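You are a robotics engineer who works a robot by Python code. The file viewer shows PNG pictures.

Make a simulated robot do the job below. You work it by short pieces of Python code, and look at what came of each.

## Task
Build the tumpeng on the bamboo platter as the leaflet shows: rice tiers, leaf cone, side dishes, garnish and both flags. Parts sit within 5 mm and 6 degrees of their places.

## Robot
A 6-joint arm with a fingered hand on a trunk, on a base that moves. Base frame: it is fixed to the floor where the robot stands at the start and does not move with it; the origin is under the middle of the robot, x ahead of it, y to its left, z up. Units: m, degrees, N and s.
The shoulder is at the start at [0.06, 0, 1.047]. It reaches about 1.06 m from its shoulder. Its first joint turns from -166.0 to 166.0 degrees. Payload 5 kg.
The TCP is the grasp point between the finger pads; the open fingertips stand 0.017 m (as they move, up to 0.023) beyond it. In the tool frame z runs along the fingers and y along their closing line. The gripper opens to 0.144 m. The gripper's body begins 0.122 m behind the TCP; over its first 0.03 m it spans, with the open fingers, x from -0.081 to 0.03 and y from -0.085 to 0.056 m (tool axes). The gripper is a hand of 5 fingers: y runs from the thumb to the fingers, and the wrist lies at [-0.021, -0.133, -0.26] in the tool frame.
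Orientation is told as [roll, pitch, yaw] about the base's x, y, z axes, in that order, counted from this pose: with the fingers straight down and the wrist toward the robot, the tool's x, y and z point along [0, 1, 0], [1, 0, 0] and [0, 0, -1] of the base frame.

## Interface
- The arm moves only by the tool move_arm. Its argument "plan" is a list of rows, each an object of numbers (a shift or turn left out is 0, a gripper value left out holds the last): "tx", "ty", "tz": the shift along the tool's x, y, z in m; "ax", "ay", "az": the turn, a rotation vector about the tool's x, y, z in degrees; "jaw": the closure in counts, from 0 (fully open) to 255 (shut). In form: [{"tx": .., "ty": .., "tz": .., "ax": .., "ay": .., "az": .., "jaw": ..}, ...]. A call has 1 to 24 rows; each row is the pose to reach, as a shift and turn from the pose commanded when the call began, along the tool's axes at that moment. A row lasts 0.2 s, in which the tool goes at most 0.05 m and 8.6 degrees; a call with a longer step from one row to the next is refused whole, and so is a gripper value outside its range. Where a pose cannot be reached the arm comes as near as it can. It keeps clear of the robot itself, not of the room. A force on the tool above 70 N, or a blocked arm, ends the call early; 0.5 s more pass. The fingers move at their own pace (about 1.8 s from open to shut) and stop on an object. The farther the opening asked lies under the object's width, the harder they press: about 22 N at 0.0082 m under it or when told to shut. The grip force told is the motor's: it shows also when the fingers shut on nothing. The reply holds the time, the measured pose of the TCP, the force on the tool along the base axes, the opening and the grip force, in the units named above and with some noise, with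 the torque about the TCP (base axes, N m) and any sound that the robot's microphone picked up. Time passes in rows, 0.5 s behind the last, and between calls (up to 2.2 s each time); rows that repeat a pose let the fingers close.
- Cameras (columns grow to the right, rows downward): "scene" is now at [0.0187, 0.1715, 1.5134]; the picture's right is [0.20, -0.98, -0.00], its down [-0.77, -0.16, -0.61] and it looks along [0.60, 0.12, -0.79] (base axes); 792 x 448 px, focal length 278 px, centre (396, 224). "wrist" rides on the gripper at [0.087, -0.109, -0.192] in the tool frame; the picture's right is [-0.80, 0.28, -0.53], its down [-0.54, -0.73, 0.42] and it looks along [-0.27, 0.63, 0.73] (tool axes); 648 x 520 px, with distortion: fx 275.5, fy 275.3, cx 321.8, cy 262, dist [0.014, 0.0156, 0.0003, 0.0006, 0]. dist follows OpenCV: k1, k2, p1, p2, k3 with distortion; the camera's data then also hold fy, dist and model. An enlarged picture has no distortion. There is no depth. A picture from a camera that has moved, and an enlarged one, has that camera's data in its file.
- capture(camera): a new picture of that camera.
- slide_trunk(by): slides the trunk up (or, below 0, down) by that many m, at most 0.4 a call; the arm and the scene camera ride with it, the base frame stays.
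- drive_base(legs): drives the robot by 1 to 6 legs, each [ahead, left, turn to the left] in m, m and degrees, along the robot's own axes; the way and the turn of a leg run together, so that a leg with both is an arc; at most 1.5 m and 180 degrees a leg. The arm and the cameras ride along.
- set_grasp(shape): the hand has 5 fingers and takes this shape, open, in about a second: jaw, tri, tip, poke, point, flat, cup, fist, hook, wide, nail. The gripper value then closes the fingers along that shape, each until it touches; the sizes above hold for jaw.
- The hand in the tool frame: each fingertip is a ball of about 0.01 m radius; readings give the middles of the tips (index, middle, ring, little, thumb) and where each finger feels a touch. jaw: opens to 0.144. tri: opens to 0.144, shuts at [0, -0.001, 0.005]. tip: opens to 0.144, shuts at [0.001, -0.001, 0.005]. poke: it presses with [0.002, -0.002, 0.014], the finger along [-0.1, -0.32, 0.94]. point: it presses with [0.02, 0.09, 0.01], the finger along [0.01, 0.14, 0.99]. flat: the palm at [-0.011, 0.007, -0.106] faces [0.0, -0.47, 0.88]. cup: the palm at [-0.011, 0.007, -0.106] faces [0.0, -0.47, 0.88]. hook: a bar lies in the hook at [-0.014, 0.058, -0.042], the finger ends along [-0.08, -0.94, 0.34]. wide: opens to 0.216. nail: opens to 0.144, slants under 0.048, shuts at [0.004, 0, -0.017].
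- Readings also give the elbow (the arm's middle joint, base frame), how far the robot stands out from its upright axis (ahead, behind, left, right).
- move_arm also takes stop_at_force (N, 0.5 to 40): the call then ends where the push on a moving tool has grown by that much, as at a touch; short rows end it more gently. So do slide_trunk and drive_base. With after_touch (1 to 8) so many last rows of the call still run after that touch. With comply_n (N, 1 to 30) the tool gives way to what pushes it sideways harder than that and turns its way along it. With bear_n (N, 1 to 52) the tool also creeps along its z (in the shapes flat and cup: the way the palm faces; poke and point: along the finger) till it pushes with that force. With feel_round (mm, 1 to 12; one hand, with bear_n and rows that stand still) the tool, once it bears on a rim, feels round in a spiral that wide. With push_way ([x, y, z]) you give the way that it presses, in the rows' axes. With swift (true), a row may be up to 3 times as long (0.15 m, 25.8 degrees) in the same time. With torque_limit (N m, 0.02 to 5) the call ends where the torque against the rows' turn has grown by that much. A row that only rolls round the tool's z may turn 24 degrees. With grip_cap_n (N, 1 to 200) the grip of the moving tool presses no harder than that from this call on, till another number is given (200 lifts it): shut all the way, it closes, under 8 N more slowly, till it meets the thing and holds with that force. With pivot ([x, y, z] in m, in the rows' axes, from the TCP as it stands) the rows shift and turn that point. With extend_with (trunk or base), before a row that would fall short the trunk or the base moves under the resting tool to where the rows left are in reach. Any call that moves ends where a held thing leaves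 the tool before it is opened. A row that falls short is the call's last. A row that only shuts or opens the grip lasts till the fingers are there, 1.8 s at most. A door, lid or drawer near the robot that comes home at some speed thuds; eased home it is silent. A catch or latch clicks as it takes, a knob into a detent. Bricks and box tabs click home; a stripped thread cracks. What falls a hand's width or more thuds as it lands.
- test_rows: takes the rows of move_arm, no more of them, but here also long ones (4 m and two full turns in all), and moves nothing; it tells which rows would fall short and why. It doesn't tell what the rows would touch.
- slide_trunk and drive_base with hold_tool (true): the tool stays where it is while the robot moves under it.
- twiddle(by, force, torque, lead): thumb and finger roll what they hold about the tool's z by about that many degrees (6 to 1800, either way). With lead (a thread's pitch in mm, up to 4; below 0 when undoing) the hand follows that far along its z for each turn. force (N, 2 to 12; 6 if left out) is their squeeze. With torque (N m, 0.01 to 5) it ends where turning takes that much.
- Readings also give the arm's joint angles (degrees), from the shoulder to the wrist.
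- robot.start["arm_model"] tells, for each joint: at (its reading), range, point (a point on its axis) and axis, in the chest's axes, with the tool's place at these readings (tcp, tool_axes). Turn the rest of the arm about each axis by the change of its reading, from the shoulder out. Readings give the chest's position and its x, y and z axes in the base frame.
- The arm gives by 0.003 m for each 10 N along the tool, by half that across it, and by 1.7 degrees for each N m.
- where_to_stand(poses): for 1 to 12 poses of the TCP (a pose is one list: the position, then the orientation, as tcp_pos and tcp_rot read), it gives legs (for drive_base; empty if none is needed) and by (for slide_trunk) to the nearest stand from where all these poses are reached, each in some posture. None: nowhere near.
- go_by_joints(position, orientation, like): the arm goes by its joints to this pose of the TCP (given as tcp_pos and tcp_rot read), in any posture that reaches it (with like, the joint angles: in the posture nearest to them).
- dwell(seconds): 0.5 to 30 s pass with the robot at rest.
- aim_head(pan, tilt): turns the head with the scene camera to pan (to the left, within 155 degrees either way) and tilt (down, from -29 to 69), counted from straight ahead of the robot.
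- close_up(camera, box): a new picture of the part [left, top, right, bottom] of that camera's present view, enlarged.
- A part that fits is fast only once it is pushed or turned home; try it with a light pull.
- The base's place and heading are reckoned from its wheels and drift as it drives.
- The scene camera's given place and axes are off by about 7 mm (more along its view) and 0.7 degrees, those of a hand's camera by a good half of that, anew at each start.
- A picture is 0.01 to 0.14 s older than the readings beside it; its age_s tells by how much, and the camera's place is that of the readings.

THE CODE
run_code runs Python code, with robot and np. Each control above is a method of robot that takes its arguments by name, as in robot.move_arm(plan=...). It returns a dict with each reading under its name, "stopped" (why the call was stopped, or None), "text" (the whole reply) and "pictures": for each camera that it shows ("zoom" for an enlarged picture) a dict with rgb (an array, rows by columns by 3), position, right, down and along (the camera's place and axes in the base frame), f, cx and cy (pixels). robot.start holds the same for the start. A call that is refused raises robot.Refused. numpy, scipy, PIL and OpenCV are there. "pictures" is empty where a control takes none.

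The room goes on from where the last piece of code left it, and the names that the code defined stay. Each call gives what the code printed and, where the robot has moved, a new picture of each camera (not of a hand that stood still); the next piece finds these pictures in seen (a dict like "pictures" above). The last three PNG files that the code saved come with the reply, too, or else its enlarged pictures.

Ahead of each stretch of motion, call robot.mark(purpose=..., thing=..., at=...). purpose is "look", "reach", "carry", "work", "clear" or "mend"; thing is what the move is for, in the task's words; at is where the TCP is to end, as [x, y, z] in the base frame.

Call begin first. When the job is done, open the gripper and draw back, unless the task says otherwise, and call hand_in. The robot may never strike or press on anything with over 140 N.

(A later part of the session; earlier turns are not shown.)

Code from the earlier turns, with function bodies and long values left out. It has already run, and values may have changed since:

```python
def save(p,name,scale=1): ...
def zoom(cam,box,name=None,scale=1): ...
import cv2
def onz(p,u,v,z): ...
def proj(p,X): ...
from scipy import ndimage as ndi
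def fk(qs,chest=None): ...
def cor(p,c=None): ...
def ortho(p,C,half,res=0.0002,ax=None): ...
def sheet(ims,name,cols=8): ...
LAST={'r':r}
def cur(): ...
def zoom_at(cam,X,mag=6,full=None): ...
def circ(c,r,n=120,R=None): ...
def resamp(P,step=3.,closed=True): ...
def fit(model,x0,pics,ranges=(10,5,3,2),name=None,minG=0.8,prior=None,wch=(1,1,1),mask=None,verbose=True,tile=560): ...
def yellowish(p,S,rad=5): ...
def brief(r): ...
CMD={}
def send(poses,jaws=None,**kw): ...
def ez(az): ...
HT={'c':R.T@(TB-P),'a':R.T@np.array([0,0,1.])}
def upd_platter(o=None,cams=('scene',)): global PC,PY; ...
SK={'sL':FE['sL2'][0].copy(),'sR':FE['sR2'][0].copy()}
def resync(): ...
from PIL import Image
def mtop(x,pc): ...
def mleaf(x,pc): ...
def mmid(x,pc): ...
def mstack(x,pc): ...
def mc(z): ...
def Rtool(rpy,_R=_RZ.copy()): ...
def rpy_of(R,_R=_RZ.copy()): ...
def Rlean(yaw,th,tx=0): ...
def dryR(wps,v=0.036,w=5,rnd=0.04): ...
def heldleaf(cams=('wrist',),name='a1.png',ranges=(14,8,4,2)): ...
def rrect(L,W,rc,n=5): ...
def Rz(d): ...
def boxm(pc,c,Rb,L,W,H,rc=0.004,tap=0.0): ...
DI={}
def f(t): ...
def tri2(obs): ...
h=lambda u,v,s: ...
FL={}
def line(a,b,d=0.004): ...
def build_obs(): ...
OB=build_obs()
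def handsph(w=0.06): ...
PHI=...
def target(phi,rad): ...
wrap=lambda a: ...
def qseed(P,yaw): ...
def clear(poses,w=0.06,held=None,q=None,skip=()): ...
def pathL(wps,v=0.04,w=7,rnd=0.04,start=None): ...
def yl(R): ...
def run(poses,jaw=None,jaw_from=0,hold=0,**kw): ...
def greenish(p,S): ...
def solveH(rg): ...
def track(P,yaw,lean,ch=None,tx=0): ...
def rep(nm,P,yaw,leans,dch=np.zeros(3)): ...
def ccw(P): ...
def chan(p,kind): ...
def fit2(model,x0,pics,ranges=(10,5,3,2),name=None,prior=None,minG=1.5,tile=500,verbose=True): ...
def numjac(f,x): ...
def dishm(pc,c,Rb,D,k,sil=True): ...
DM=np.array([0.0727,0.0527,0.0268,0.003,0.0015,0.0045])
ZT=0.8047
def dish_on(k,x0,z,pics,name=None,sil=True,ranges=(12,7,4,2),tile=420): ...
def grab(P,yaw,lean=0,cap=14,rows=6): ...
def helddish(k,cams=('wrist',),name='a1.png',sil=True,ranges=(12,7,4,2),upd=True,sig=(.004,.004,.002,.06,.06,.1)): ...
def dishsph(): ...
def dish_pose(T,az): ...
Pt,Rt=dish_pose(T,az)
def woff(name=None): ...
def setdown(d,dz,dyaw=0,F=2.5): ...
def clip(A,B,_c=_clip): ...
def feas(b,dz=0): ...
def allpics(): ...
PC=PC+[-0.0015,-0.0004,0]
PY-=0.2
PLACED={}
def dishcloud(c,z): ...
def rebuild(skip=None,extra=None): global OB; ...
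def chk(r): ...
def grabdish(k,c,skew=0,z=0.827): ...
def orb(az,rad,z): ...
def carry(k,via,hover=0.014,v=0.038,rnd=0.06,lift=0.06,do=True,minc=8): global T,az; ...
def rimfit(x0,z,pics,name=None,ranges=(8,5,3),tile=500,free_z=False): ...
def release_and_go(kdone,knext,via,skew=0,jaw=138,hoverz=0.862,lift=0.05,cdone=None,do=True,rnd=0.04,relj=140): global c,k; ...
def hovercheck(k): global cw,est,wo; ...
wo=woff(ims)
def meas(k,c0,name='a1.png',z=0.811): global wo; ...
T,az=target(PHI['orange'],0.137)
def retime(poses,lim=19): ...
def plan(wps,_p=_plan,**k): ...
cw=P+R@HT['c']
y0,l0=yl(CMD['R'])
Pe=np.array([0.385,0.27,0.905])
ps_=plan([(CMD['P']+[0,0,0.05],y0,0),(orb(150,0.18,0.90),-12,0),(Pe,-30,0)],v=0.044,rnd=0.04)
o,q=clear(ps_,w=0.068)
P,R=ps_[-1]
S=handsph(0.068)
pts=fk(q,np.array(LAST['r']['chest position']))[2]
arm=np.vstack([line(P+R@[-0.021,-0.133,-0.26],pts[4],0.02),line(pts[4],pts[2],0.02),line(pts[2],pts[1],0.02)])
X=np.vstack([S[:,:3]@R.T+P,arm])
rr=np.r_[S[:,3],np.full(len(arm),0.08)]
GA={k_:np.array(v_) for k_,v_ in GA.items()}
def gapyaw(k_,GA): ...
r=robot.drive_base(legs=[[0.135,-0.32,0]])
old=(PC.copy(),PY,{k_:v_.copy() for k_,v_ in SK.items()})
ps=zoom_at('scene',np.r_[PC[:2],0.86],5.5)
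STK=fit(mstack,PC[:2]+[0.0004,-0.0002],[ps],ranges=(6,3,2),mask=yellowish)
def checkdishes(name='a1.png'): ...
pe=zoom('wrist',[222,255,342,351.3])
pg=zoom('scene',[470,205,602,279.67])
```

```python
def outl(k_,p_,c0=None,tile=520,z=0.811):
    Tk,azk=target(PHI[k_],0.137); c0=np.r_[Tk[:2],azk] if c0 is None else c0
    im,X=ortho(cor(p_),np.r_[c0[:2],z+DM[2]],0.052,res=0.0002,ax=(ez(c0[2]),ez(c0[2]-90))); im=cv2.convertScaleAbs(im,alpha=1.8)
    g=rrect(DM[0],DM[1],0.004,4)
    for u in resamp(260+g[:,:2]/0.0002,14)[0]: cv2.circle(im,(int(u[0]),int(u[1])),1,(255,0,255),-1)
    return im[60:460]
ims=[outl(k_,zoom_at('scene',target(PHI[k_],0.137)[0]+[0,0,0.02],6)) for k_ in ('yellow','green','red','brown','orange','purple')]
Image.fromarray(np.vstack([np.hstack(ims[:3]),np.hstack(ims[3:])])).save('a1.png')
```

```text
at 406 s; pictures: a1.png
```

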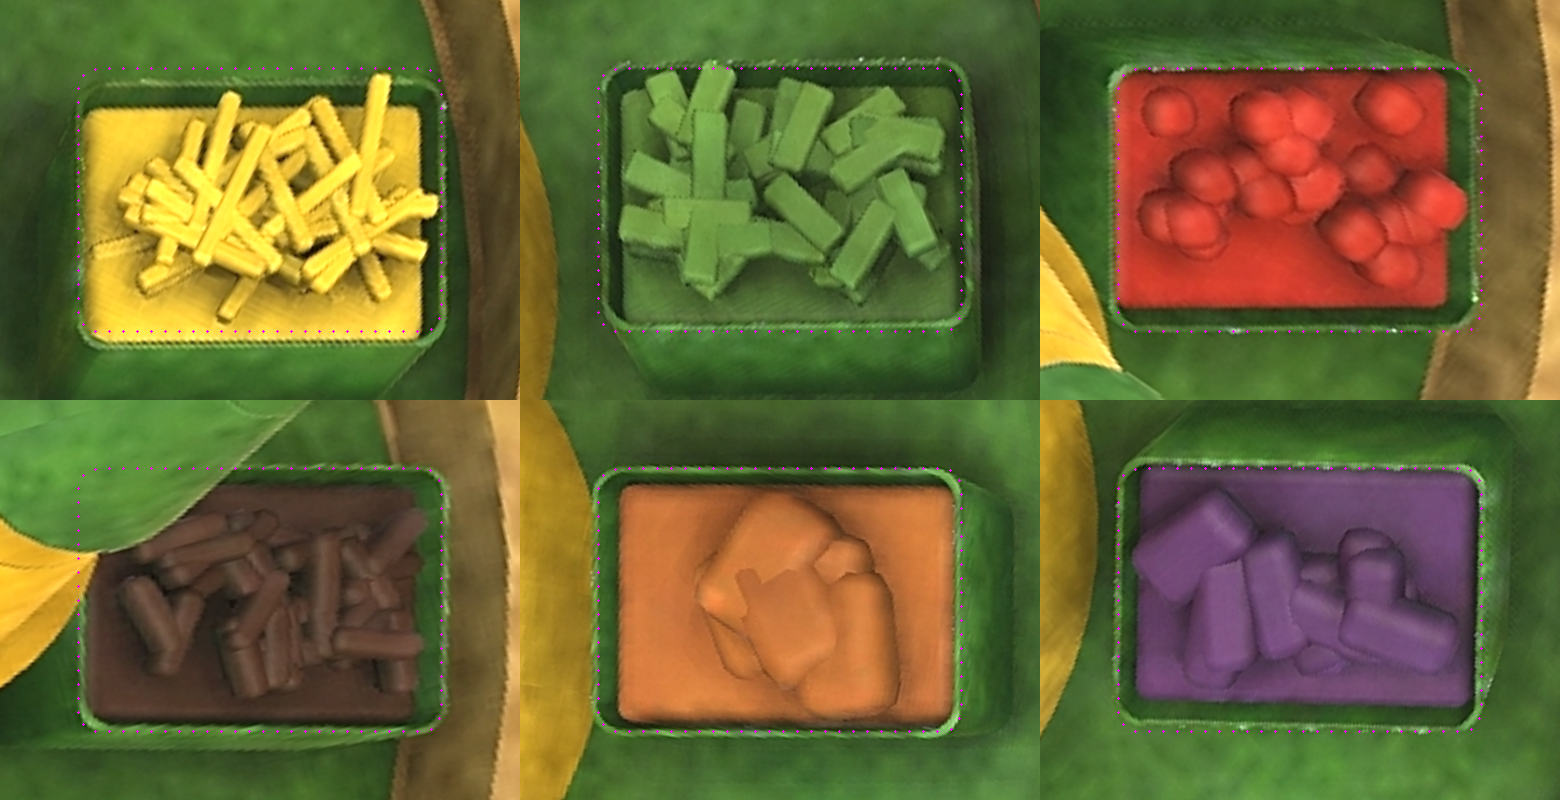

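```python
PLACED['yellow'][:2]=target(PHI['yellow'],0.137)[0][:2]+Rz(target(PHI['yellow'],0.137)[1])[:2,:2]@[0.0005,-0.0026]
d_=PC-old[0]
def garm(pc,c,kind,dims,Rb=np.eye(3)):
    if kind=='e': return [(proj(pc,circ(c,dims[0],R=Rb)),'yolk',1),(proj(pc,circ(c,dims[1],R=Rb)),'L',1)]
    return [(proj(pc,circ(c,dims[0],R=Rb)),'L',1)]
ims=[]
x0=np.array([0.535,-0.066,0.8306,0.0127,0.0215]); print(onz(cor(pe),572/1.6,618/1.6,0.8306),onz(cor(pe),362/1.6,240/1.6,0.8326))
x0[:2]=onz(cor(pe),572/1.6,618/1.6,0.8306)[:2]
xe=fit2(lambda x,pc,ip:garm(pc,x[:3],'e',x[3:]),x0,[pe,pg],ranges=(10,6,3,2),name=ims,tile=380,prior=lambda x:(x-x0)/0.005)
x0=np.r_[onz(cor(pe),362/1.6,240/1.6,0.8326),0.0171]
xc=fit2(lambda x,pc,ip:garm(pc,x[:3],'c',x[3:]),x0,[pe,pg],ranges=(10,6,3,2),name=ims,tile=380,prior=lambda x:(x-x0)/0.005)
sheet(ims,'a1.png',4); print(GA)
for k_,uv in (('egg2',(662,472)),('egg3',(1046,518))): print(k_,onz(cor(pg),uv[0]/2,uv[1]/2,0.8306))
```

```text
[ 0.533  -0.0662  0.8306] [ 0.5812 -0.0414  0.8326]
[ 0.5325 -0.0654  0.8324  0.0122  0.0207] n 408 inl 0.84
[ 0.5806 -0.0409  0.834   0.0175] n 218 inl 0.94
{'egg1': array([ 0.533, -0.066]), 'egg2': array([ 0.5809, -0.11  ]), 'egg3': array([ 0.5856, -0.2026]), 'egg4': array([ 0.6691, -0.2568]), 'cuc1': array([ 0.581 , -0.0408]), 'cuc2': array([ 0.6492, -0.2121]), 'cuc3': array([ 0.6113, -0.2736])}
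egg2 [ 0.5818 -0.1097  0.8306]
egg3 [ 0.5864 -0.2023  0.8306]
at 406 s; pictures: a1.png
```

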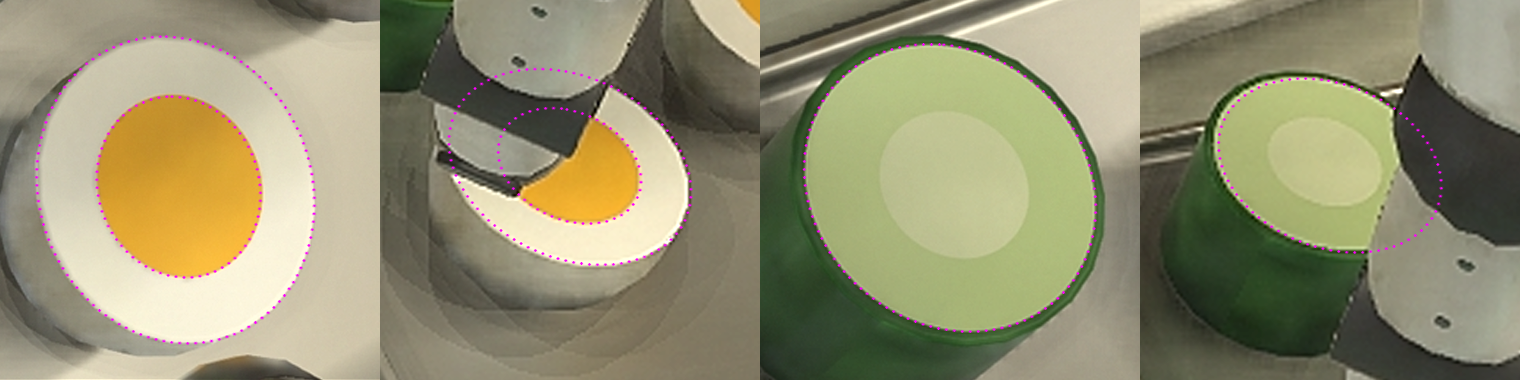

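```python
GD={'e':dict(z=0.8315,dims=(0.0123,0.0209),r=0.021),'c':dict(z=0.8333,dims=(0.0175,),r=0.0187)}; DZP=0.811-ZT
GA['egg1']=np.array([0.5328,-0.0658]); GA['cuc1']=np.array([0.581,-0.0412]); GA['egg2']=np.array([0.5814,-0.1097]); GA['egg3']=np.array([0.586,-0.2024])
for k_ in ('top1','top2','c1t','c1b','c2t','c2b','h1','h2'): FL[k_]=FL[k_]+[0.002,0.0003,0]
GP={}
def gcloud(skip=None):
    pts=[]
    for D_,dz in ((GA,0),(GP,DZP)):
        for k_,c_ in D_.items():
            if k_!=skip:
                g=GD[k_[0]]; pts+=[circ([c_[0],c_[1],g['z']+dz-h_],g['r']*f_) for h_,f_ in ((0,1),(0.006,1),(0.012,.97),(0,.75),(0,.5),(0,.25))]
    return np.vstack(pts)
def gfit(kind,c0,z,cams=('wrist',),name=None,ranges=(14,7,4,2)):
    out=[]
    for cm in cams:
        p_=zoom_at(cm,np.r_[c0[:2],z],4 if cm=='wrist' else 6); x0=np.array(c0[:2],float)
        x=fit2(lambda x,pc,ip:garm(pc,np.r_[x,z],kind,GD[kind]['dims']),x0,[p_],ranges=ranges if cm=='wrist' else (8,4,2),name=name,tile=500,prior=lambda x:(x-x0)/0.01); out.append(x)
    return out
def clear_ok(o,minc=8): return o['ik']<=0.5 and min(v_ for k_,v_ in o.items() if k_ not in('n','ik','dq','m5','dishes','garnish'))>=minc
g='egg1'; rebuild(extra=gcloud(g)); gy=-86
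ps_=plan([(np.r_[GA[g],0.878],gy+6,0),(np.r_[GA[g],0.858],gy,0)],rnd=0.015); o,q=clear(ps_,w=0.054); print(o,clear([(np.r_[GA[g],0.831],Rlean(gy,0))],w=0.054,q=q)[0])
robot.mark(purpose='reach',thing='egg',at=[*GA[g],0.831])
r=chk(run(ps_,jaw=167,hold=2)); brief(r)
cg=gfit('e',GA[g],GD['e']['z'],name='a1.png')[0]
```

```text
{'n': 10, 'ik': 0.0, 'dq': 8, 'm5': 30, 'tump': 212, 'rim': 132, 'flag1': 320, 'flag2': 282, 'leaflet': 524, 'dishes': 160, 'garnish': 23} {'n': 1, 'ik': 0.0, 'dq': 4, 'm5': 65, 'tump': 204, 'rim': 121, 'flag1': 316, 'flag2': 278, 'leaflet': 517, 'dishes': 153, 'garnish': 13}
t 408.7 pos [0.5326, -0.0652, 0.8577] [0.0, 0.3, -86.3] meanF  [0.35, -0.39, -0.48] F [0.6, -0.3, 0.8] T [-0.01, 0.0, -0.01] w 0.0494 gf 0.0 None
   tips [[0.0002, 0.0347, 0.006], [-0.0118, -0.0053, -0.0675], [-0.0347, -0.0104, -0.0784], [-0.0522, -0.0106, -0.0871], [-0.0003, -0.0353, 0.0041]] 
   touch None
[ 0.5342 -0.0656] n 164 inl 0.88
at 409 s; pictures: scene, wrist, a1.png
```

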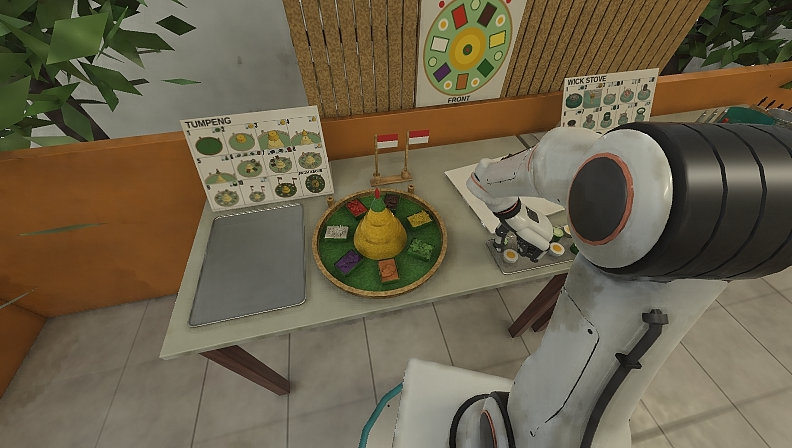

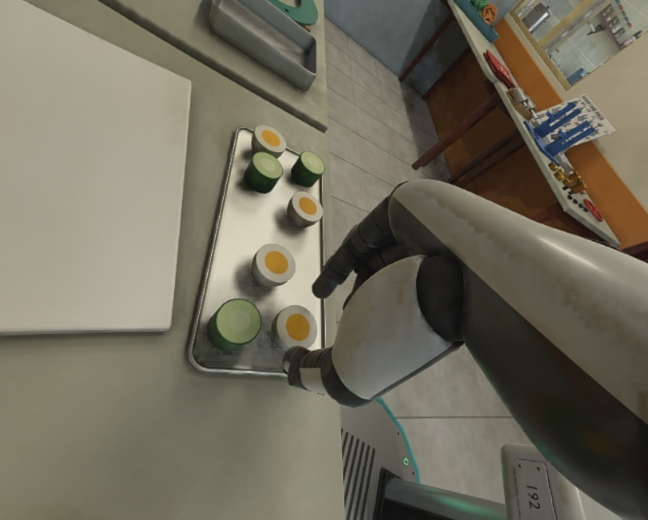

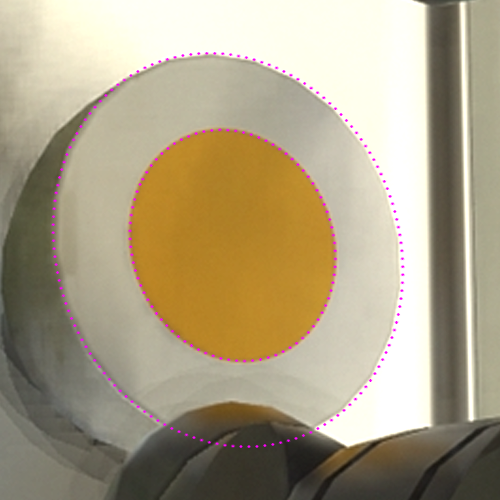

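```python
def grabg(g,cg,gy,dz=-0.0005):
    kd=g[0]; r=chk(grab(np.r_[cg,GD[kd]['z']+dz],gy,cap=6,rows=2))
    c_=gfit(kd,cg,GD[kd]['z'],name='a1.png')[0]; P,R=cur(); HT['c']=R.T@(np.r_[c_,GD[kd]['z']]-P); print('top in tool',HT['c'],'moved',((c_-cg)*1000).round(1)); return c_
RG=0.1617
def garsph(kd):
    g_=GD[kd]; pts=np.vstack([circ([0,0,z_],g_['r']-0.004)[::4] for z_ in (0.003,0.022)]); return np.c_[pts,np.full(len(pts),0.004)]
def carryg(g,phi,yaw,via,hover=0.034,lift=0.055,do=True,v=0.04,rnd=0.045):
    global T,az,Pt
    kd=g[0]; T,az=target(phi,RG); T[2]=GD[kd]['z']+DZP; Rt=Rlean(yaw,0); Pt=T-Rt@HT['c']; y0,l0=yl(CMD['R'])
    ps_=plan([(CMD['P']+[0,0,lift],y0,0)]+[(np.array(p_,float),y_,0) for p_,y_ in via]+[(Pt+[0,0,hover+0.018],yaw,0),(Pt+[0,0,hover],yaw,0)],v=v,rnd=rnd)
    w_=2*GD[kd]['r']; o,q=clear(ps_,w=w_,held=garsph(kd)); o2=clear([(Pt,Rt)],w=w_,q=q)[0]; print(o,q.round(),'\n at place',o2)
    if not do or not clear_ok(o) or o['dishes']<4 or o['garnish']<3 or o2['ik']>0.5: print('not run'); return False
    robot.mark(purpose='carry',thing='egg' if kd=='e' else 'cucumber',at=[float(x_) for x_ in Pt])
    r=chk(run(ps_,hold=2)); brief(r); return True
def gcheck(g,z=None,name='a2.png'):
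    global wo,cw
    kd=g[0]; P,R=cur(); cw=P+R@HT['c']; z=cw[2] if z is None else z; ims=[]
    a,b=gfit(kd,cw,z,('wrist','scene'),ims); wo=woff(ims); sheet(ims,name,len(ims))
    print('z',round(cw[2],4),'err mm hand',((cw[:2]-T[:2])*1000).round(1),'wrist',((a-wo-T[:2])*1000).round(1),'scene',((b-T[:2])*1000).round(1)); return a-wo-T[:2],b-T[:2]
c_=grabg(g,cg,gy)
if abs(HT['c'][0])<0.003 and LAST['r']['grasp_force']>4:
    if carryg(g,-115.714,-92,[(orb(235,0.235,0.89),-88),(orb(195,0.185,0.89),-91)]): e1,e2=gcheck(g)
```

```text
t 411.3 pos [0.5361, -0.0674, 0.8308] [0.0, -0.3, -85.7] meanF  [-0.07, 0.01, -0.02] F [0.4, -0.6, -0.4] T [0.0, -0.01, 0.02] w 0.0368 gf 5.8 None
   tips [[-0.0004, 0.028, 0.0065], [-0.0119, -0.0049, -0.0765], [-0.0352, -0.0097, -0.0872], [-0.0507, -0.0098, -0.0948], [-0.0002, -0.03, 0.0041]] 
   touch  [[0.0, 0.0202, 0.0058], -, -, -, [-0.0002, -0.0212, 0.0043]]
[ 0.5349 -0.0657] n 182 inl 0.82
top in tool [-0.0011 -0.0017 -0.0007] moved [ 0.7 -0.1]
{'n': 15, 'ik': 0.0, 'dq': 7, 'm5': 67, 'tump': 56, 'rim': 24, 'flag1': 295, 'flag2': 279, 'leaflet': 321, 'dishes': 19, 'garnish': 13} [-58.  28.  98. -51. 106. 123.] 
 at place {'n': 1, 'ik': 0.0, 'dq': 5, 'm5': 101, 'tump': 71, 'rim': 22, 'flag1': 290, 'flag2': 359, 'leaflet': 304, 'dishes': -1, 'garnish': 345}
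t 414.9 pos [0.3749, 0.3367, 0.8701] [0.1, 0.2, -91.8] meanF  [0.04, -0.07, -0.9] F [0.1, 0.3, -0.7] T [-0.02, -0.01, 0.01] w 0.0358 gf 5.9 None
   tips [[-0.0004, 0.028, 0.0065], [-0.0112, -0.0031, -0.0841], [-0.0349, -0.0058, -0.0931], [-0.0526, -0.0076, -0.1005], [-0.0002, -0.03, 0.0041]] 
   touch  [[0.0002, 0.0193, 0.0054], -, -, -, [0.0008, -0.0214, 0.0044]]
[0.373  0.3371] n 220 inl 0.64
[0.3716 0.3402] n 10 inl 0.8
wrist offsets mm [('stack', array([-1.7,  1. ]))]
z 0.8708 err mm hand [0.4 2.2] wrist [ 1.3 -0.2] scene [-1.8  3.9]
at 415 s; pictures: scene, wrist, a1.png, a2.png
```

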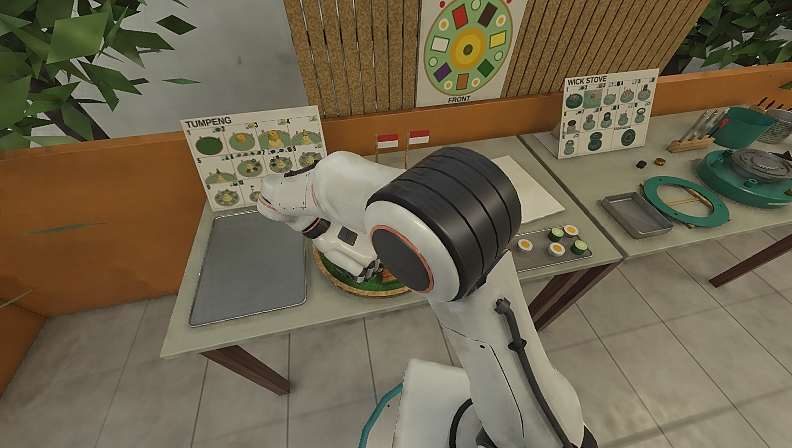

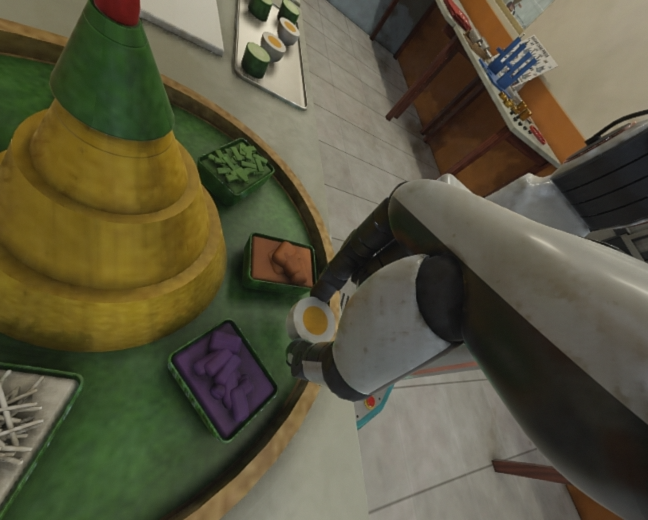

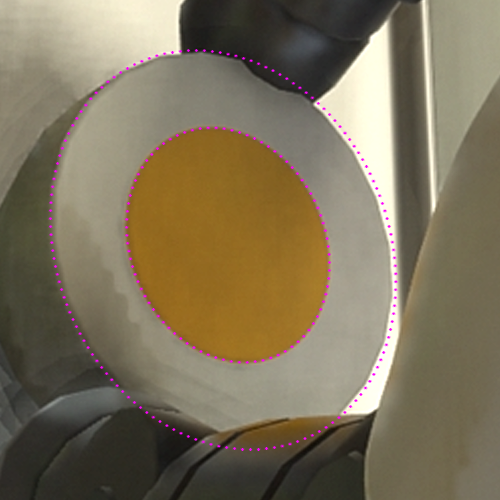

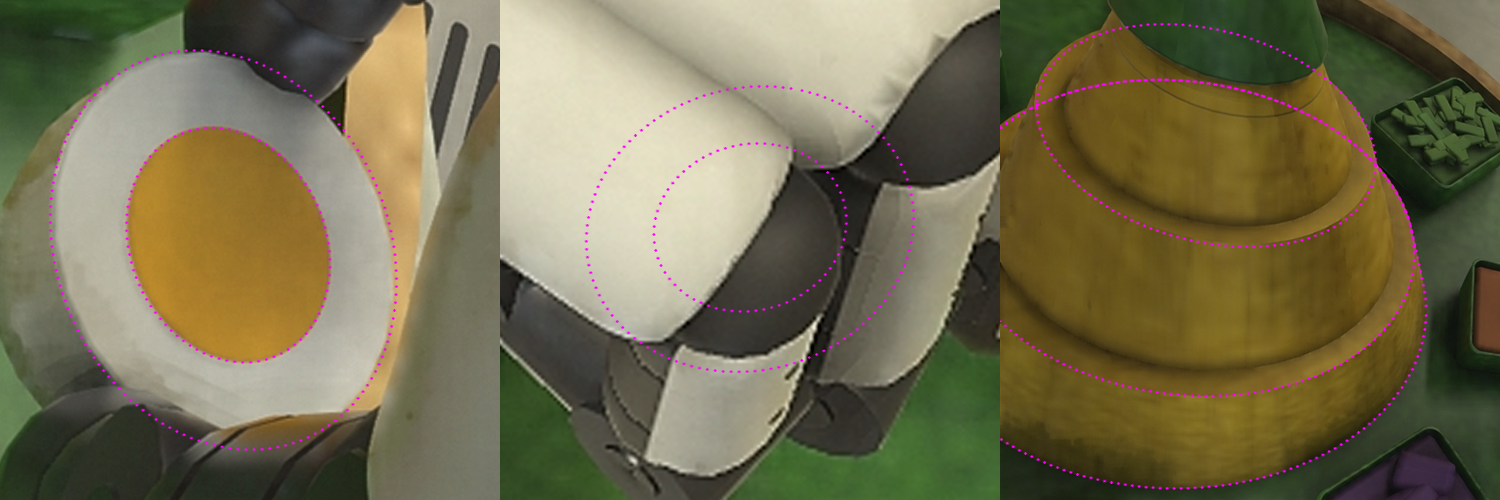

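```python
Pa,Ra=CMD['P']+np.r_[-e1,0],CMD['R'].copy(); dz=cw[2]-T[2]-0.009
r=chk(send([(Pa-[0,0,dz*s_],Ra) for s_ in (0.3,0.7,0.95,1,1)])); brief(r)
e1,e2=gcheck(g)
def neigh(ks):
    ims=[]
    import io,contextlib
    for k_ in ks:
        Tk,azk=target(PHI[k_],0.137); p_=zoom_at('wrist',Tk+[0,0,0.025],3)
        if p_ is None: continue
        with contextlib.redirect_stdout(io.StringIO()):
            e=rimfit(np.r_[PLACED[k_][:2]+wo,PLACED[k_][2]],0.811,[p_]); a=dish_on(k_,e[:3],0.811,[p_],sil=False,ranges=(7,4,2))
        f=lambda v:(Rz(-azk)[:2,:2]@(v[:2]-wo-Tk[:2])*1000).round(1)
        print(k_,'rad/tan mm',f(a),f(e),'deg',round(wrap(a[2]-azk),1),round(wrap(e[2]-azk),1)); ims.append(outl(k_,p_,np.r_[Tk[:2]+wo,azk]))
    Image.fromarray(np.hstack(ims)).save('a3.png')
neigh(('purple','orange'))
```

```text
t 416.2 pos [0.372, 0.3341, 0.8477] [0.1, 0.2, -91.8] meanF None F [-0.2, 0.4, -1.3] T [0.02, 0.04, 0.0] w 0.0358 gf 6.2 None
   tips [[-0.0004, 0.028, 0.0065], [-0.0112, -0.0031, -0.0841], [-0.0349, -0.0058, -0.0931], [-0.0526, -0.0076, -0.1005], [-0.0002, -0.03, 0.0041]] 
   touch  [[-0.0001, 0.0203, 0.0059], -, -, -, [-0.0004, -0.0207, 0.0037]]
[0.3731 0.3364] n 257 inl 0.64
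[0.3673 0.3383] n 13 inl 0.69
wrist offsets mm [('stack', array([-1.1,  0.1]))]
z 0.8484 err mm hand [-2.5 -0.4] wrist [ 0.7 -0. ] scene [-6.1  2. ]
purple rad/tan mm [-0.9 -0.4] [-0.3  0.6] deg -1.3 -1.7
orange rad/tan mm [-2.5 -0.5] [-2.7 -0.7] deg -0.6 -0.5
at 416 s; pictures: scene, wrist, a2.png, a3.png
```

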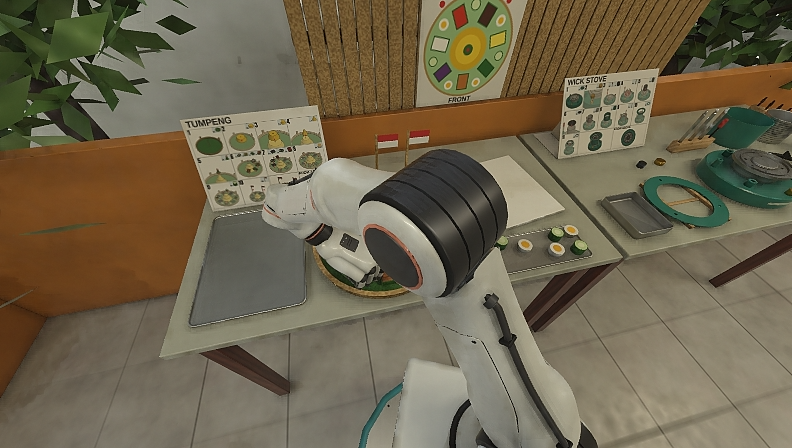

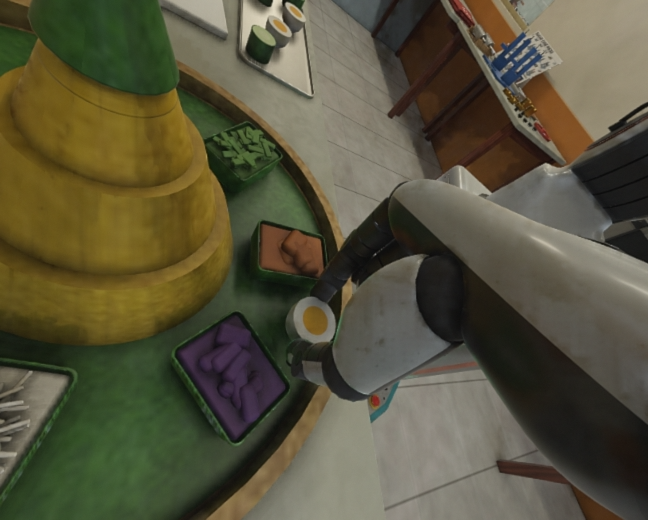

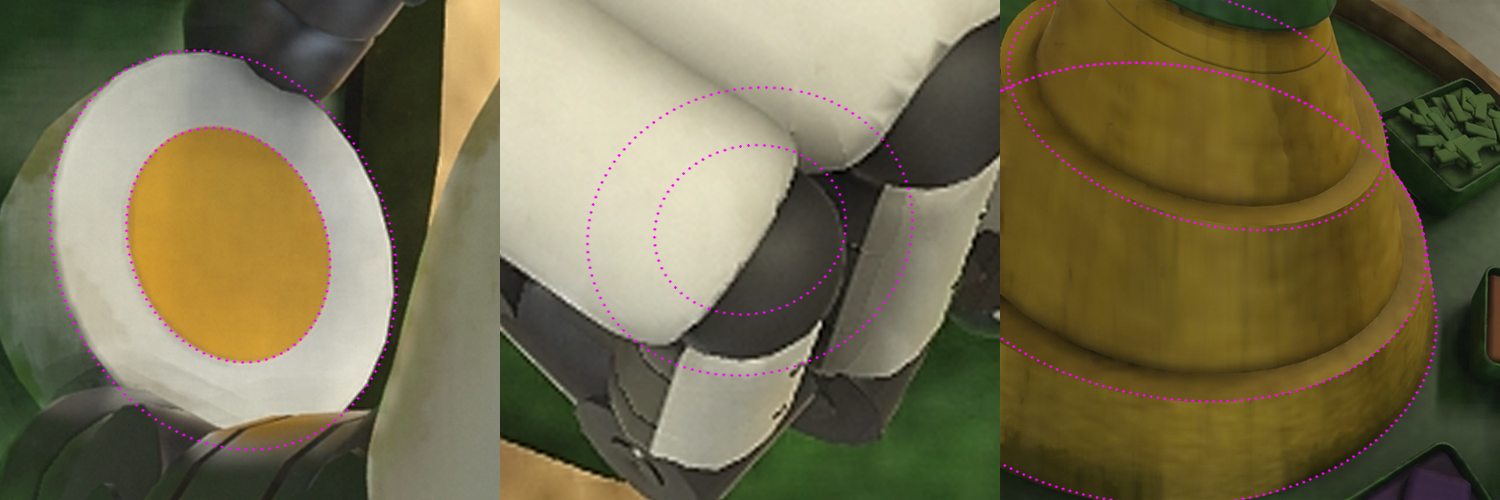

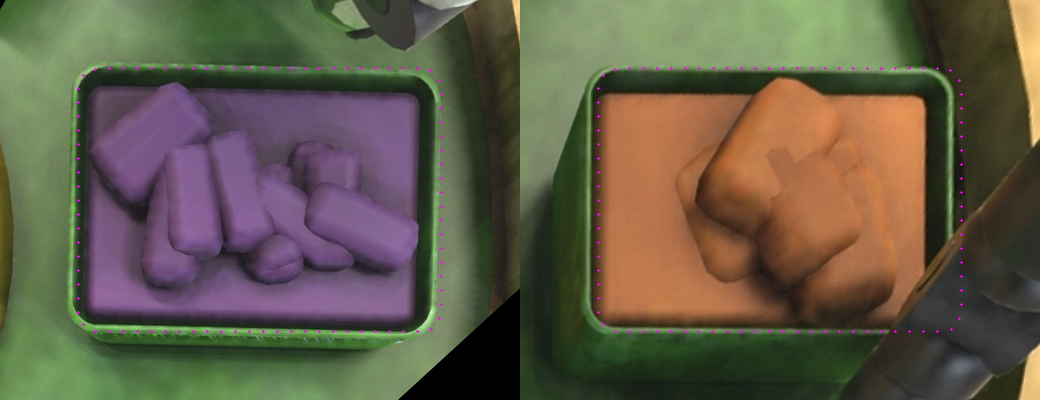

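```python
def wreg(name=None,cam='wrist'):
    """offset (x,y,z) of the platter as this camera sees it, against my map"""
    full=robot.capture(camera=cam)['pictures'][cam]
    pics=[zoom(cam,b) for b in ([0,60,230,244.6],[170,60,400,244.6],[0,200,230,384.6],[170,200,400,384.6],[30,335,260,519.6],[230,335,460,519.6])]
    an=np.radians(np.arange(0,360.1,2))
    def arc(pc,c,r_,z,keep=None):
        X=np.c_[c[0]+r_*np.cos(an),c[1]+r_*np.sin(an),np.full(len(an),z)]; d=X-pc['position']; ok=(d@pc['along'])/np.linalg.norm(d,axis=1)>0.7
        if keep is not None: ok&=keep
        return X,ok
    masks={}
    def model(x,pc):
        out=[]; cp=pc['position']; key=id(pc)
        for j,(c,r_,z,sl) in enumerate(((PC,0.1958,0.828,None),(PC,0.2092,0.828,None),(STK,0.0843,0.811,0.378),(STK,0.0654,0.860,0.2),(STK,0.0398,0.910,0.2))):
            keep=None
            if sl: keep=((cp[0]-c[0])*np.cos(an)+(cp[1]-c[1])*np.sin(an)-r_+sl*(cp[2]-z))>0.01
            X,ok=arc(pc,c,r_,z,keep); L_,n_=ndi.label(ok)
            for i in range(1,n_+1):
                if (L_==i).sum()>3: out.append((proj(pc,X[L_==i]+x[:3]),False))
        return out or [(np.array([[-99,-99.],[-98,-98]]),False)]
    def tan(p,S):
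        f=cv2.GaussianBlur(p['rgb'].astype('f4'),(0,0),1.2); m=((f[...,0]>f[...,1]*1.08)&(f[...,1]>f[...,2]*1.35)&(f[...,0]<f[...,1]*1.55)).astype('u1')
        m=cv2.dilate(m,np.ones((5,5),'u1')); return m[np.clip(S[:,1].astype(int),0,m.shape[0]-1),np.clip(S[:,0].astype(int),0,m.shape[1]-1)]>0
    x=fit(lambda x,pc:model(x-1,pc),np.ones(3),pics,ranges=(10,5,3),mask=tan,verbose=False,prior=lambda x:(x-1)/0.003,name=None)-1
    if name is not None:
        v=cv2.convertScaleAbs(cv2.resize(full['rgb'],None,fx=2,fy=2,interpolation=cv2.INTER_CUBIC),alpha=1.4)
        for Pq,_ in model(x,cor(full)):
            for u in Pq: cv2.circle(v,(int(u[0]*2),int(u[1]*2)),1,(255,0,255),-1)
        Image.fromarray(v[:,:900]).save(name)
    print('wreg mm',(x*1000).round(1)); return x
w3=wreg('a1.png')
a=gfit('e',cw,cw[2])[0]; print('egg err',((a-w3[:2]-T[:2])*1000).round(1),'height over place',round((cw[2]-w3[2]-T[2])*1000,1))
for k_ in ('purple','orange'):
    Tk,azk=target(PHI[k_],0.137); e=rimfit(np.r_[PLACED[k_][:2]+w3[:2],PLACED[k_][2]],0.811+w3[2],[zoom_at('wrist',Tk+[0,0,0.025],3)]); print(k_,(Rz(-azk)[:2,:2]@(e[:2]-w3[:2]-Tk[:2])*1000).round(1))
p_=robot.capture(camera='wrist')['pictures']['wrist']; P,R=cur(); print('camera pos vs hand pose',R.T@(np.array(p_['position'])-P))
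```

```text
wreg mm [-0.9  1.3  1.8]
[0.3731 0.3364] n 257 inl 0.65
egg err [ 0.5 -1.2] height over place 8.8
rim [   0.4147    0.3952 -209.3407    0.8157] [500] 0.76
purple [-1.9 -0.4]
rim [   0.4109    0.2785 -156.7972    0.8128] [211] 0.82
orange [-2.7 -0.6]
camera pos vs hand pose [ 0.0892 -0.1108 -0.1912]
at 416 s; pictures: a1.png
```

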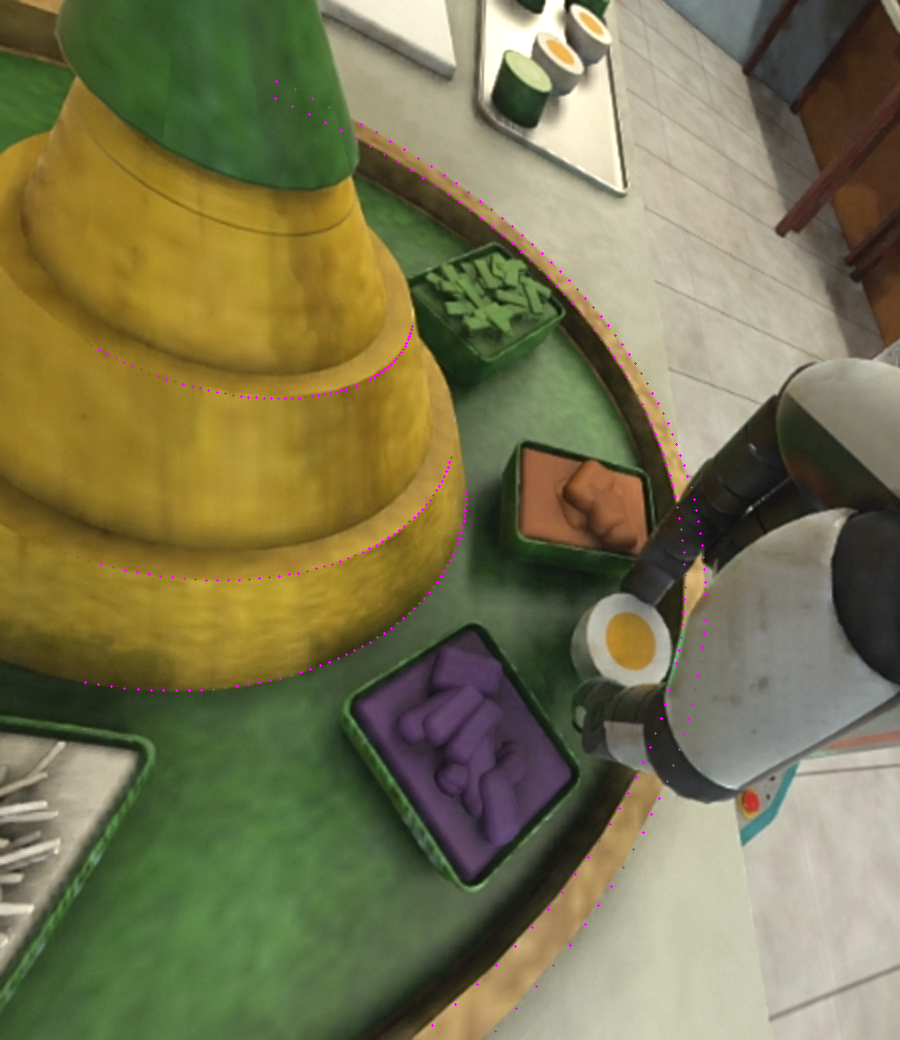

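```python
def lastbit(d,dz,F=2.0):
    Pa,Ra=CMD['P']+np.r_[d[:2],0],CMD['R'].copy()
    zs=list(np.arange(0.003,dz-0.002,0.003))+[dz-0.001,dz+0.0005,dz+0.002,dz+0.0035,dz+0.005]
    r=chk(send([(Pa-[0,0,z_],Ra) for z_ in zs],stop_at_force=F)); brief(r); return r
r=lastbit(np.array([-0.0005,0.0006]),0.010)
e1,e2=gcheck(g); neigh(('purple','orange'))
pw=zoom_at('wrist',cw,3); save(pw,'a1.png',1.5)
```

```text
t 417.8 pos [0.3732, 0.3365, 0.8364] [0.1, 0.2, -91.8] meanF None F [-0.5, -0.3, 0.1] T [-0.01, -0.01, 0.01] w 0.0362 gf 5.9 stopped in row 6: the force on the tool changed by as much as was asked; the commanded pose now lies on the row's line, as far along as the tool got
   tips [[-0.0004, 0.028, 0.0065], [-0.0112, -0.0031, -0.0841], [-0.0349, -0.0058, -0.0931], [-0.0526, -0.0076, -0.1005], [-0.0002, -0.03, 0.0041]] 
   touch  [[-0.0002, 0.0201, 0.0054], -, -, -, [0.0002, -0.0209, 0.0045]]
[0.3723 0.3359] n 265 inl 0.93
[0.3708 0.3417] n 7 inl 0.71
wrist offsets mm [('stack', array([-1.6, -0.1]))]
z 0.8371 err mm hand [-1.3  2. ] wrist [ 0.4 -0.3] scene [-2.6  5.4]
purple rad/tan mm [-1.  -0.2] [-0.6  0.6] deg -1.4 -2.0
orange rad/tan mm [-2.6 -0.5] [-2.8 -0.7] deg -0.6 -0.4
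at 418 s; pictures: scene, wrist, a2.png, a3.png, a1.png
```

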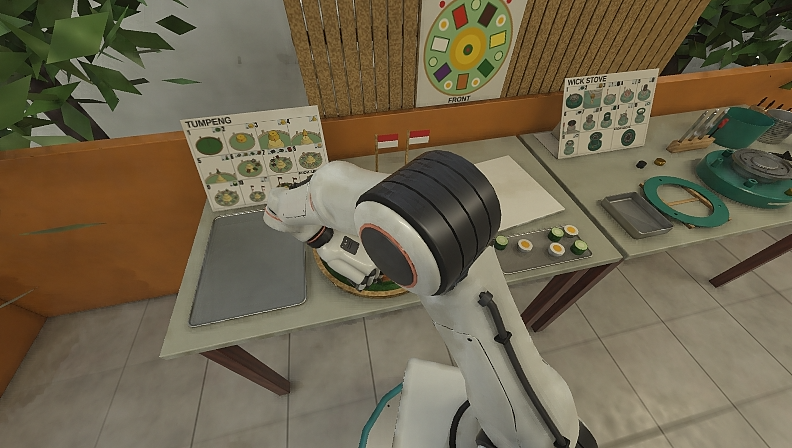

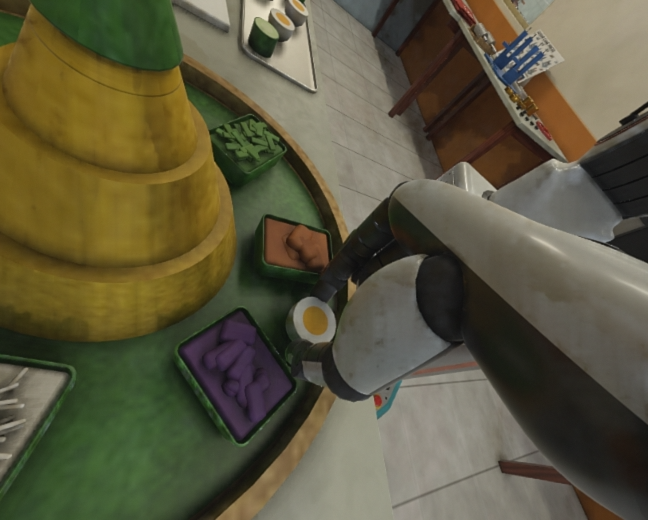

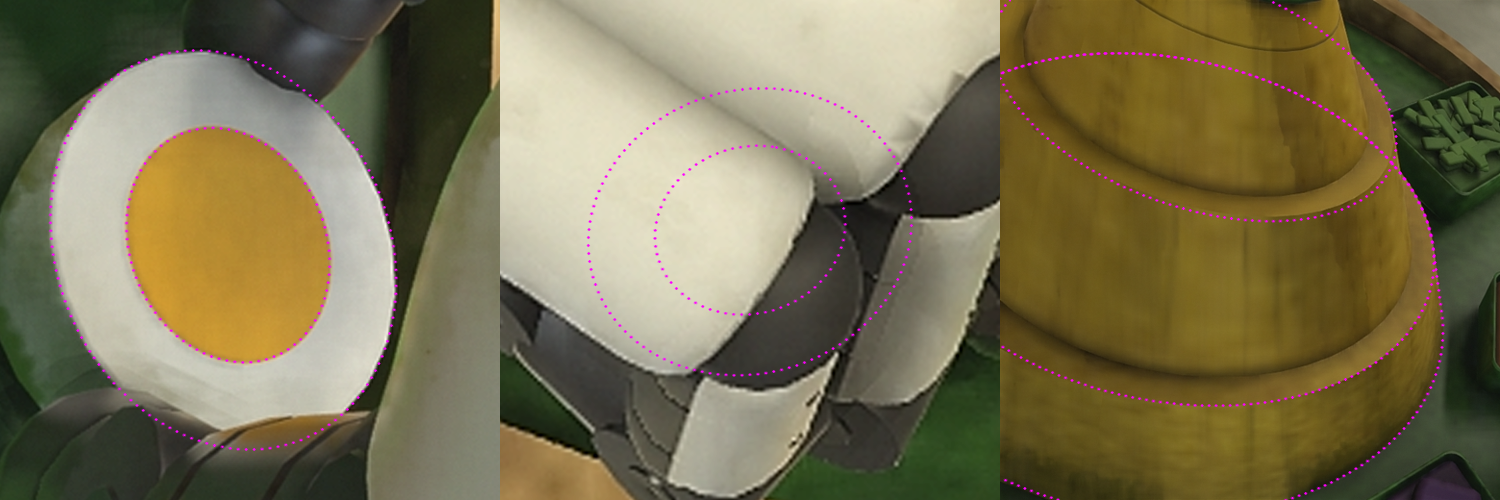

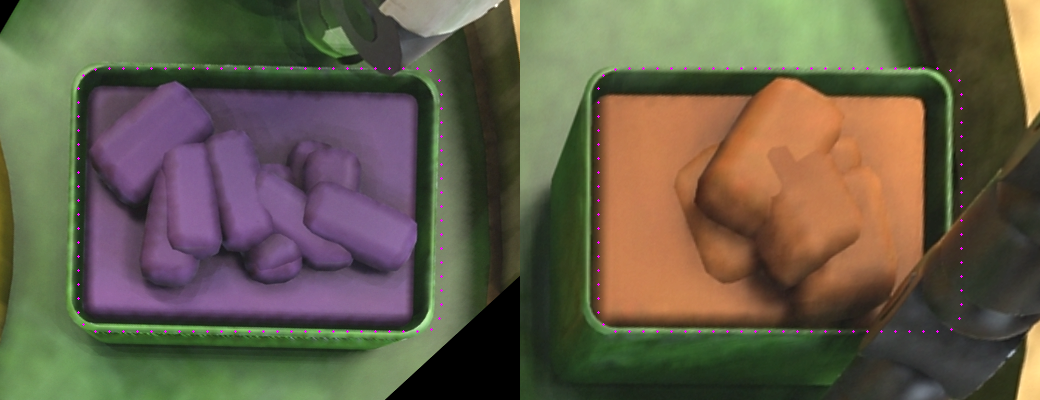

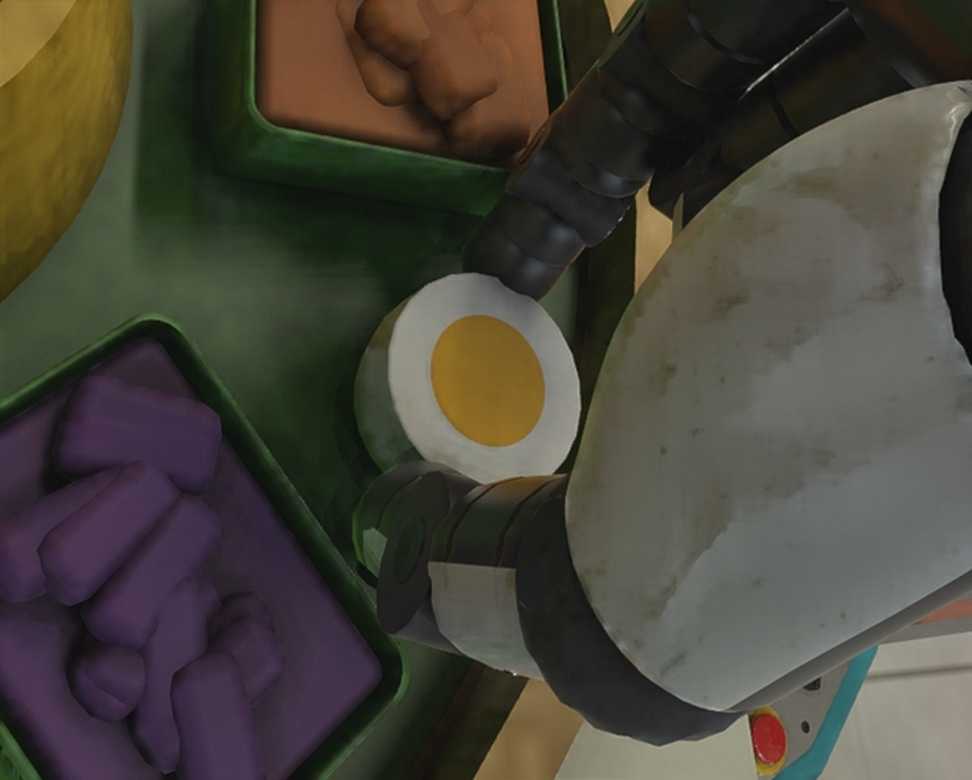

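```python
def letgo(g,extra=0.0045,zs=(0.002,0.008,0.02,0.034)):
    w_=LAST['r']['width']+extra; j=255*(1-(w_+0.001)/0.144); Pa,Ra=CMD['P'].copy(),CMD['R'].copy()
    robot.mark(purpose='clear',thing='egg' if g[0]=='e' else 'cucumber',at=[float(x_) for x_ in Pa+[0,0,zs[-1]]])
    r=chk(send([(Pa+[0,0,z_],Ra) for z_ in zs],[j]*len(zs))); brief(r); return r
r=letgo(g)
wo=woff(); ims=[]; a=gfit('e',T[:2]+wo,T[2],name=ims)[0]; print('egg err',((a-wo-T[:2])*1000).round(1)); sheet(ims,'a1.png',1); neigh(('purple','orange'))
```

```text
t 419.7 pos [0.3736, 0.3345, 0.871] [0.1, 0.2, -91.8] meanF None F [0.0, 0.6, 0.3] T [0.0, -0.03, 0.0] w 0.042 gf 0.0 None
   tips [[0.0006, 0.0316, 0.0056], [-0.0118, -0.0064, -0.0669], [-0.0357, -0.0104, -0.0791], [-0.0511, -0.0115, -0.0877], [0.0003, -0.0329, 0.004]] 
   touch None
wrist offsets mm [('stack', array([-1.5,  0.3]))]
[0.3769 0.3377] n 250 inl 0.97
egg err [5.  1.1]
purple rad/tan mm [-1.6  0.4] [-0.4  1.5] deg -1.3 -1.5
orange rad/tan mm [-2.1  0.4] [-2.4  0. ] deg -0.2 -0.2
at 420 s; pictures: scene, wrist, a1.png, a3.png
```

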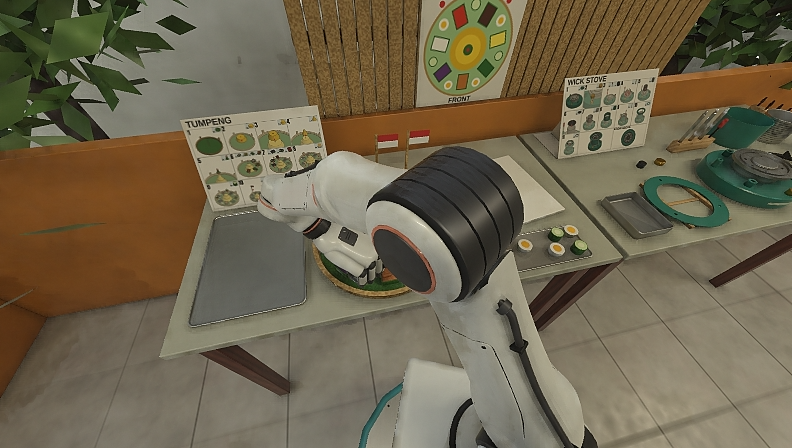

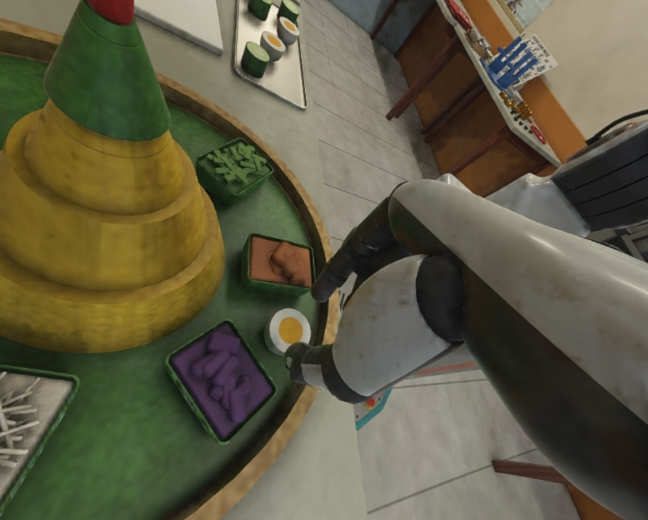

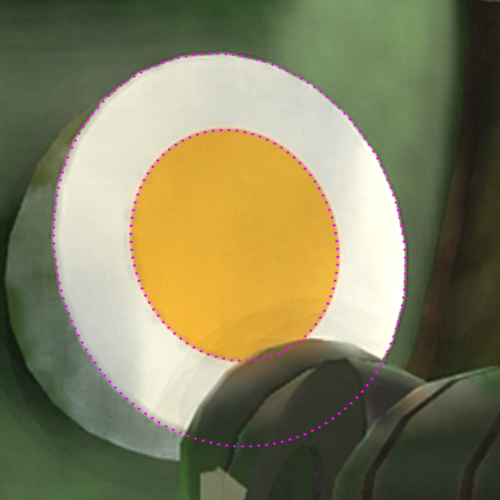

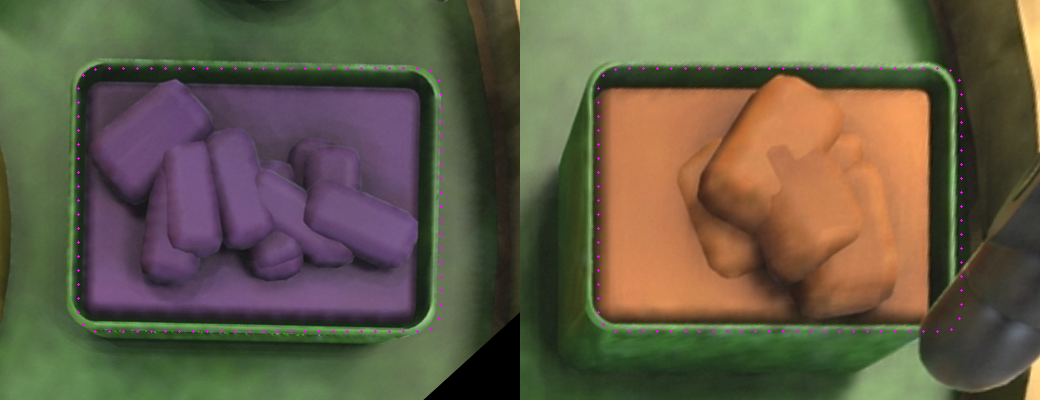

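```python
robot.mark(purpose='mend',thing='egg',at=[float(T[0]),float(T[1]),0.839])
p_=robot.capture(camera='wrist')['pictures']['wrist']; P,R=cur()
def camhand():
    """TCP as implied by the wrist picture's own camera pose"""
    p_=robot.capture(camera='wrist')['pictures']['wrist']; P,R=cur(); return np.array(p_['position'])-R@CAMT,R
CAMT=np.array([0.087,-0.109,-0.192]); Pc,R=camhand(); print(P,Pc,CMD['P'])
# the egg in the picture's frame is a; put the pinch (tool y=-0.0007) 2.5 mm outward of its centre
d=np.r_[a,0]-R@[0.0025,-0.0007,0]-Pc; d[2]=0; print(d)
Pa,Ra=CMD['P']+d,CMD['R'].copy(); dz=0.0312
r=chk(send([(Pa-[0,0,dz*s_],Ra) for s_ in (0.25,0.55,0.8,0.95,1)],stop_at_force=2.5)); brief(r)
Pc,R=camhand(); a2=gfit('e',a,Pc[2]-0.0015,name='a1.png')[0]; print('egg in tool',R.T@(np.r_[a2,Pc[2]-0.0015]-Pc)); wo=woff(); neigh(('purple','orange'))
```

```text
[0.3736 0.3345 0.871 ] [0.3735 0.335  0.871 ] [0.3732 0.3365 0.8704]
[0.0009 0.0021 0.    ]
t 421.4 pos [0.3734, 0.3368, 0.8402] [0.1, 0.2, -91.8] meanF None F [0.6, 0.1, -0.5] T [0.04, 0.03, -0.02] w 0.0421 gf 0.0 None
   tips [[0.0006, 0.0316, 0.0056], [-0.0118, -0.0064, -0.0669], [-0.0357, -0.0104, -0.0791], [-0.0511, -0.0115, -0.0877], [0.0003, -0.0329, 0.004]] 
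   touch None
[0.3783 0.3388] n 294 inl 0.97
egg in tool [ 0.0024 -0.0007  0.0015]
wrist offsets mm [('stack', array([-0.4,  1.3]))]
purple rad/tan mm [-1.1 -0.3] [-0.9  0.3] deg -1.6 -2.4
orange rad/tan mm [-2.5 -0.4] [-2.7 -0.5] deg -0.8 -0.4
at 421 s; pictures: scene, wrist, a1.png, a3.png
```

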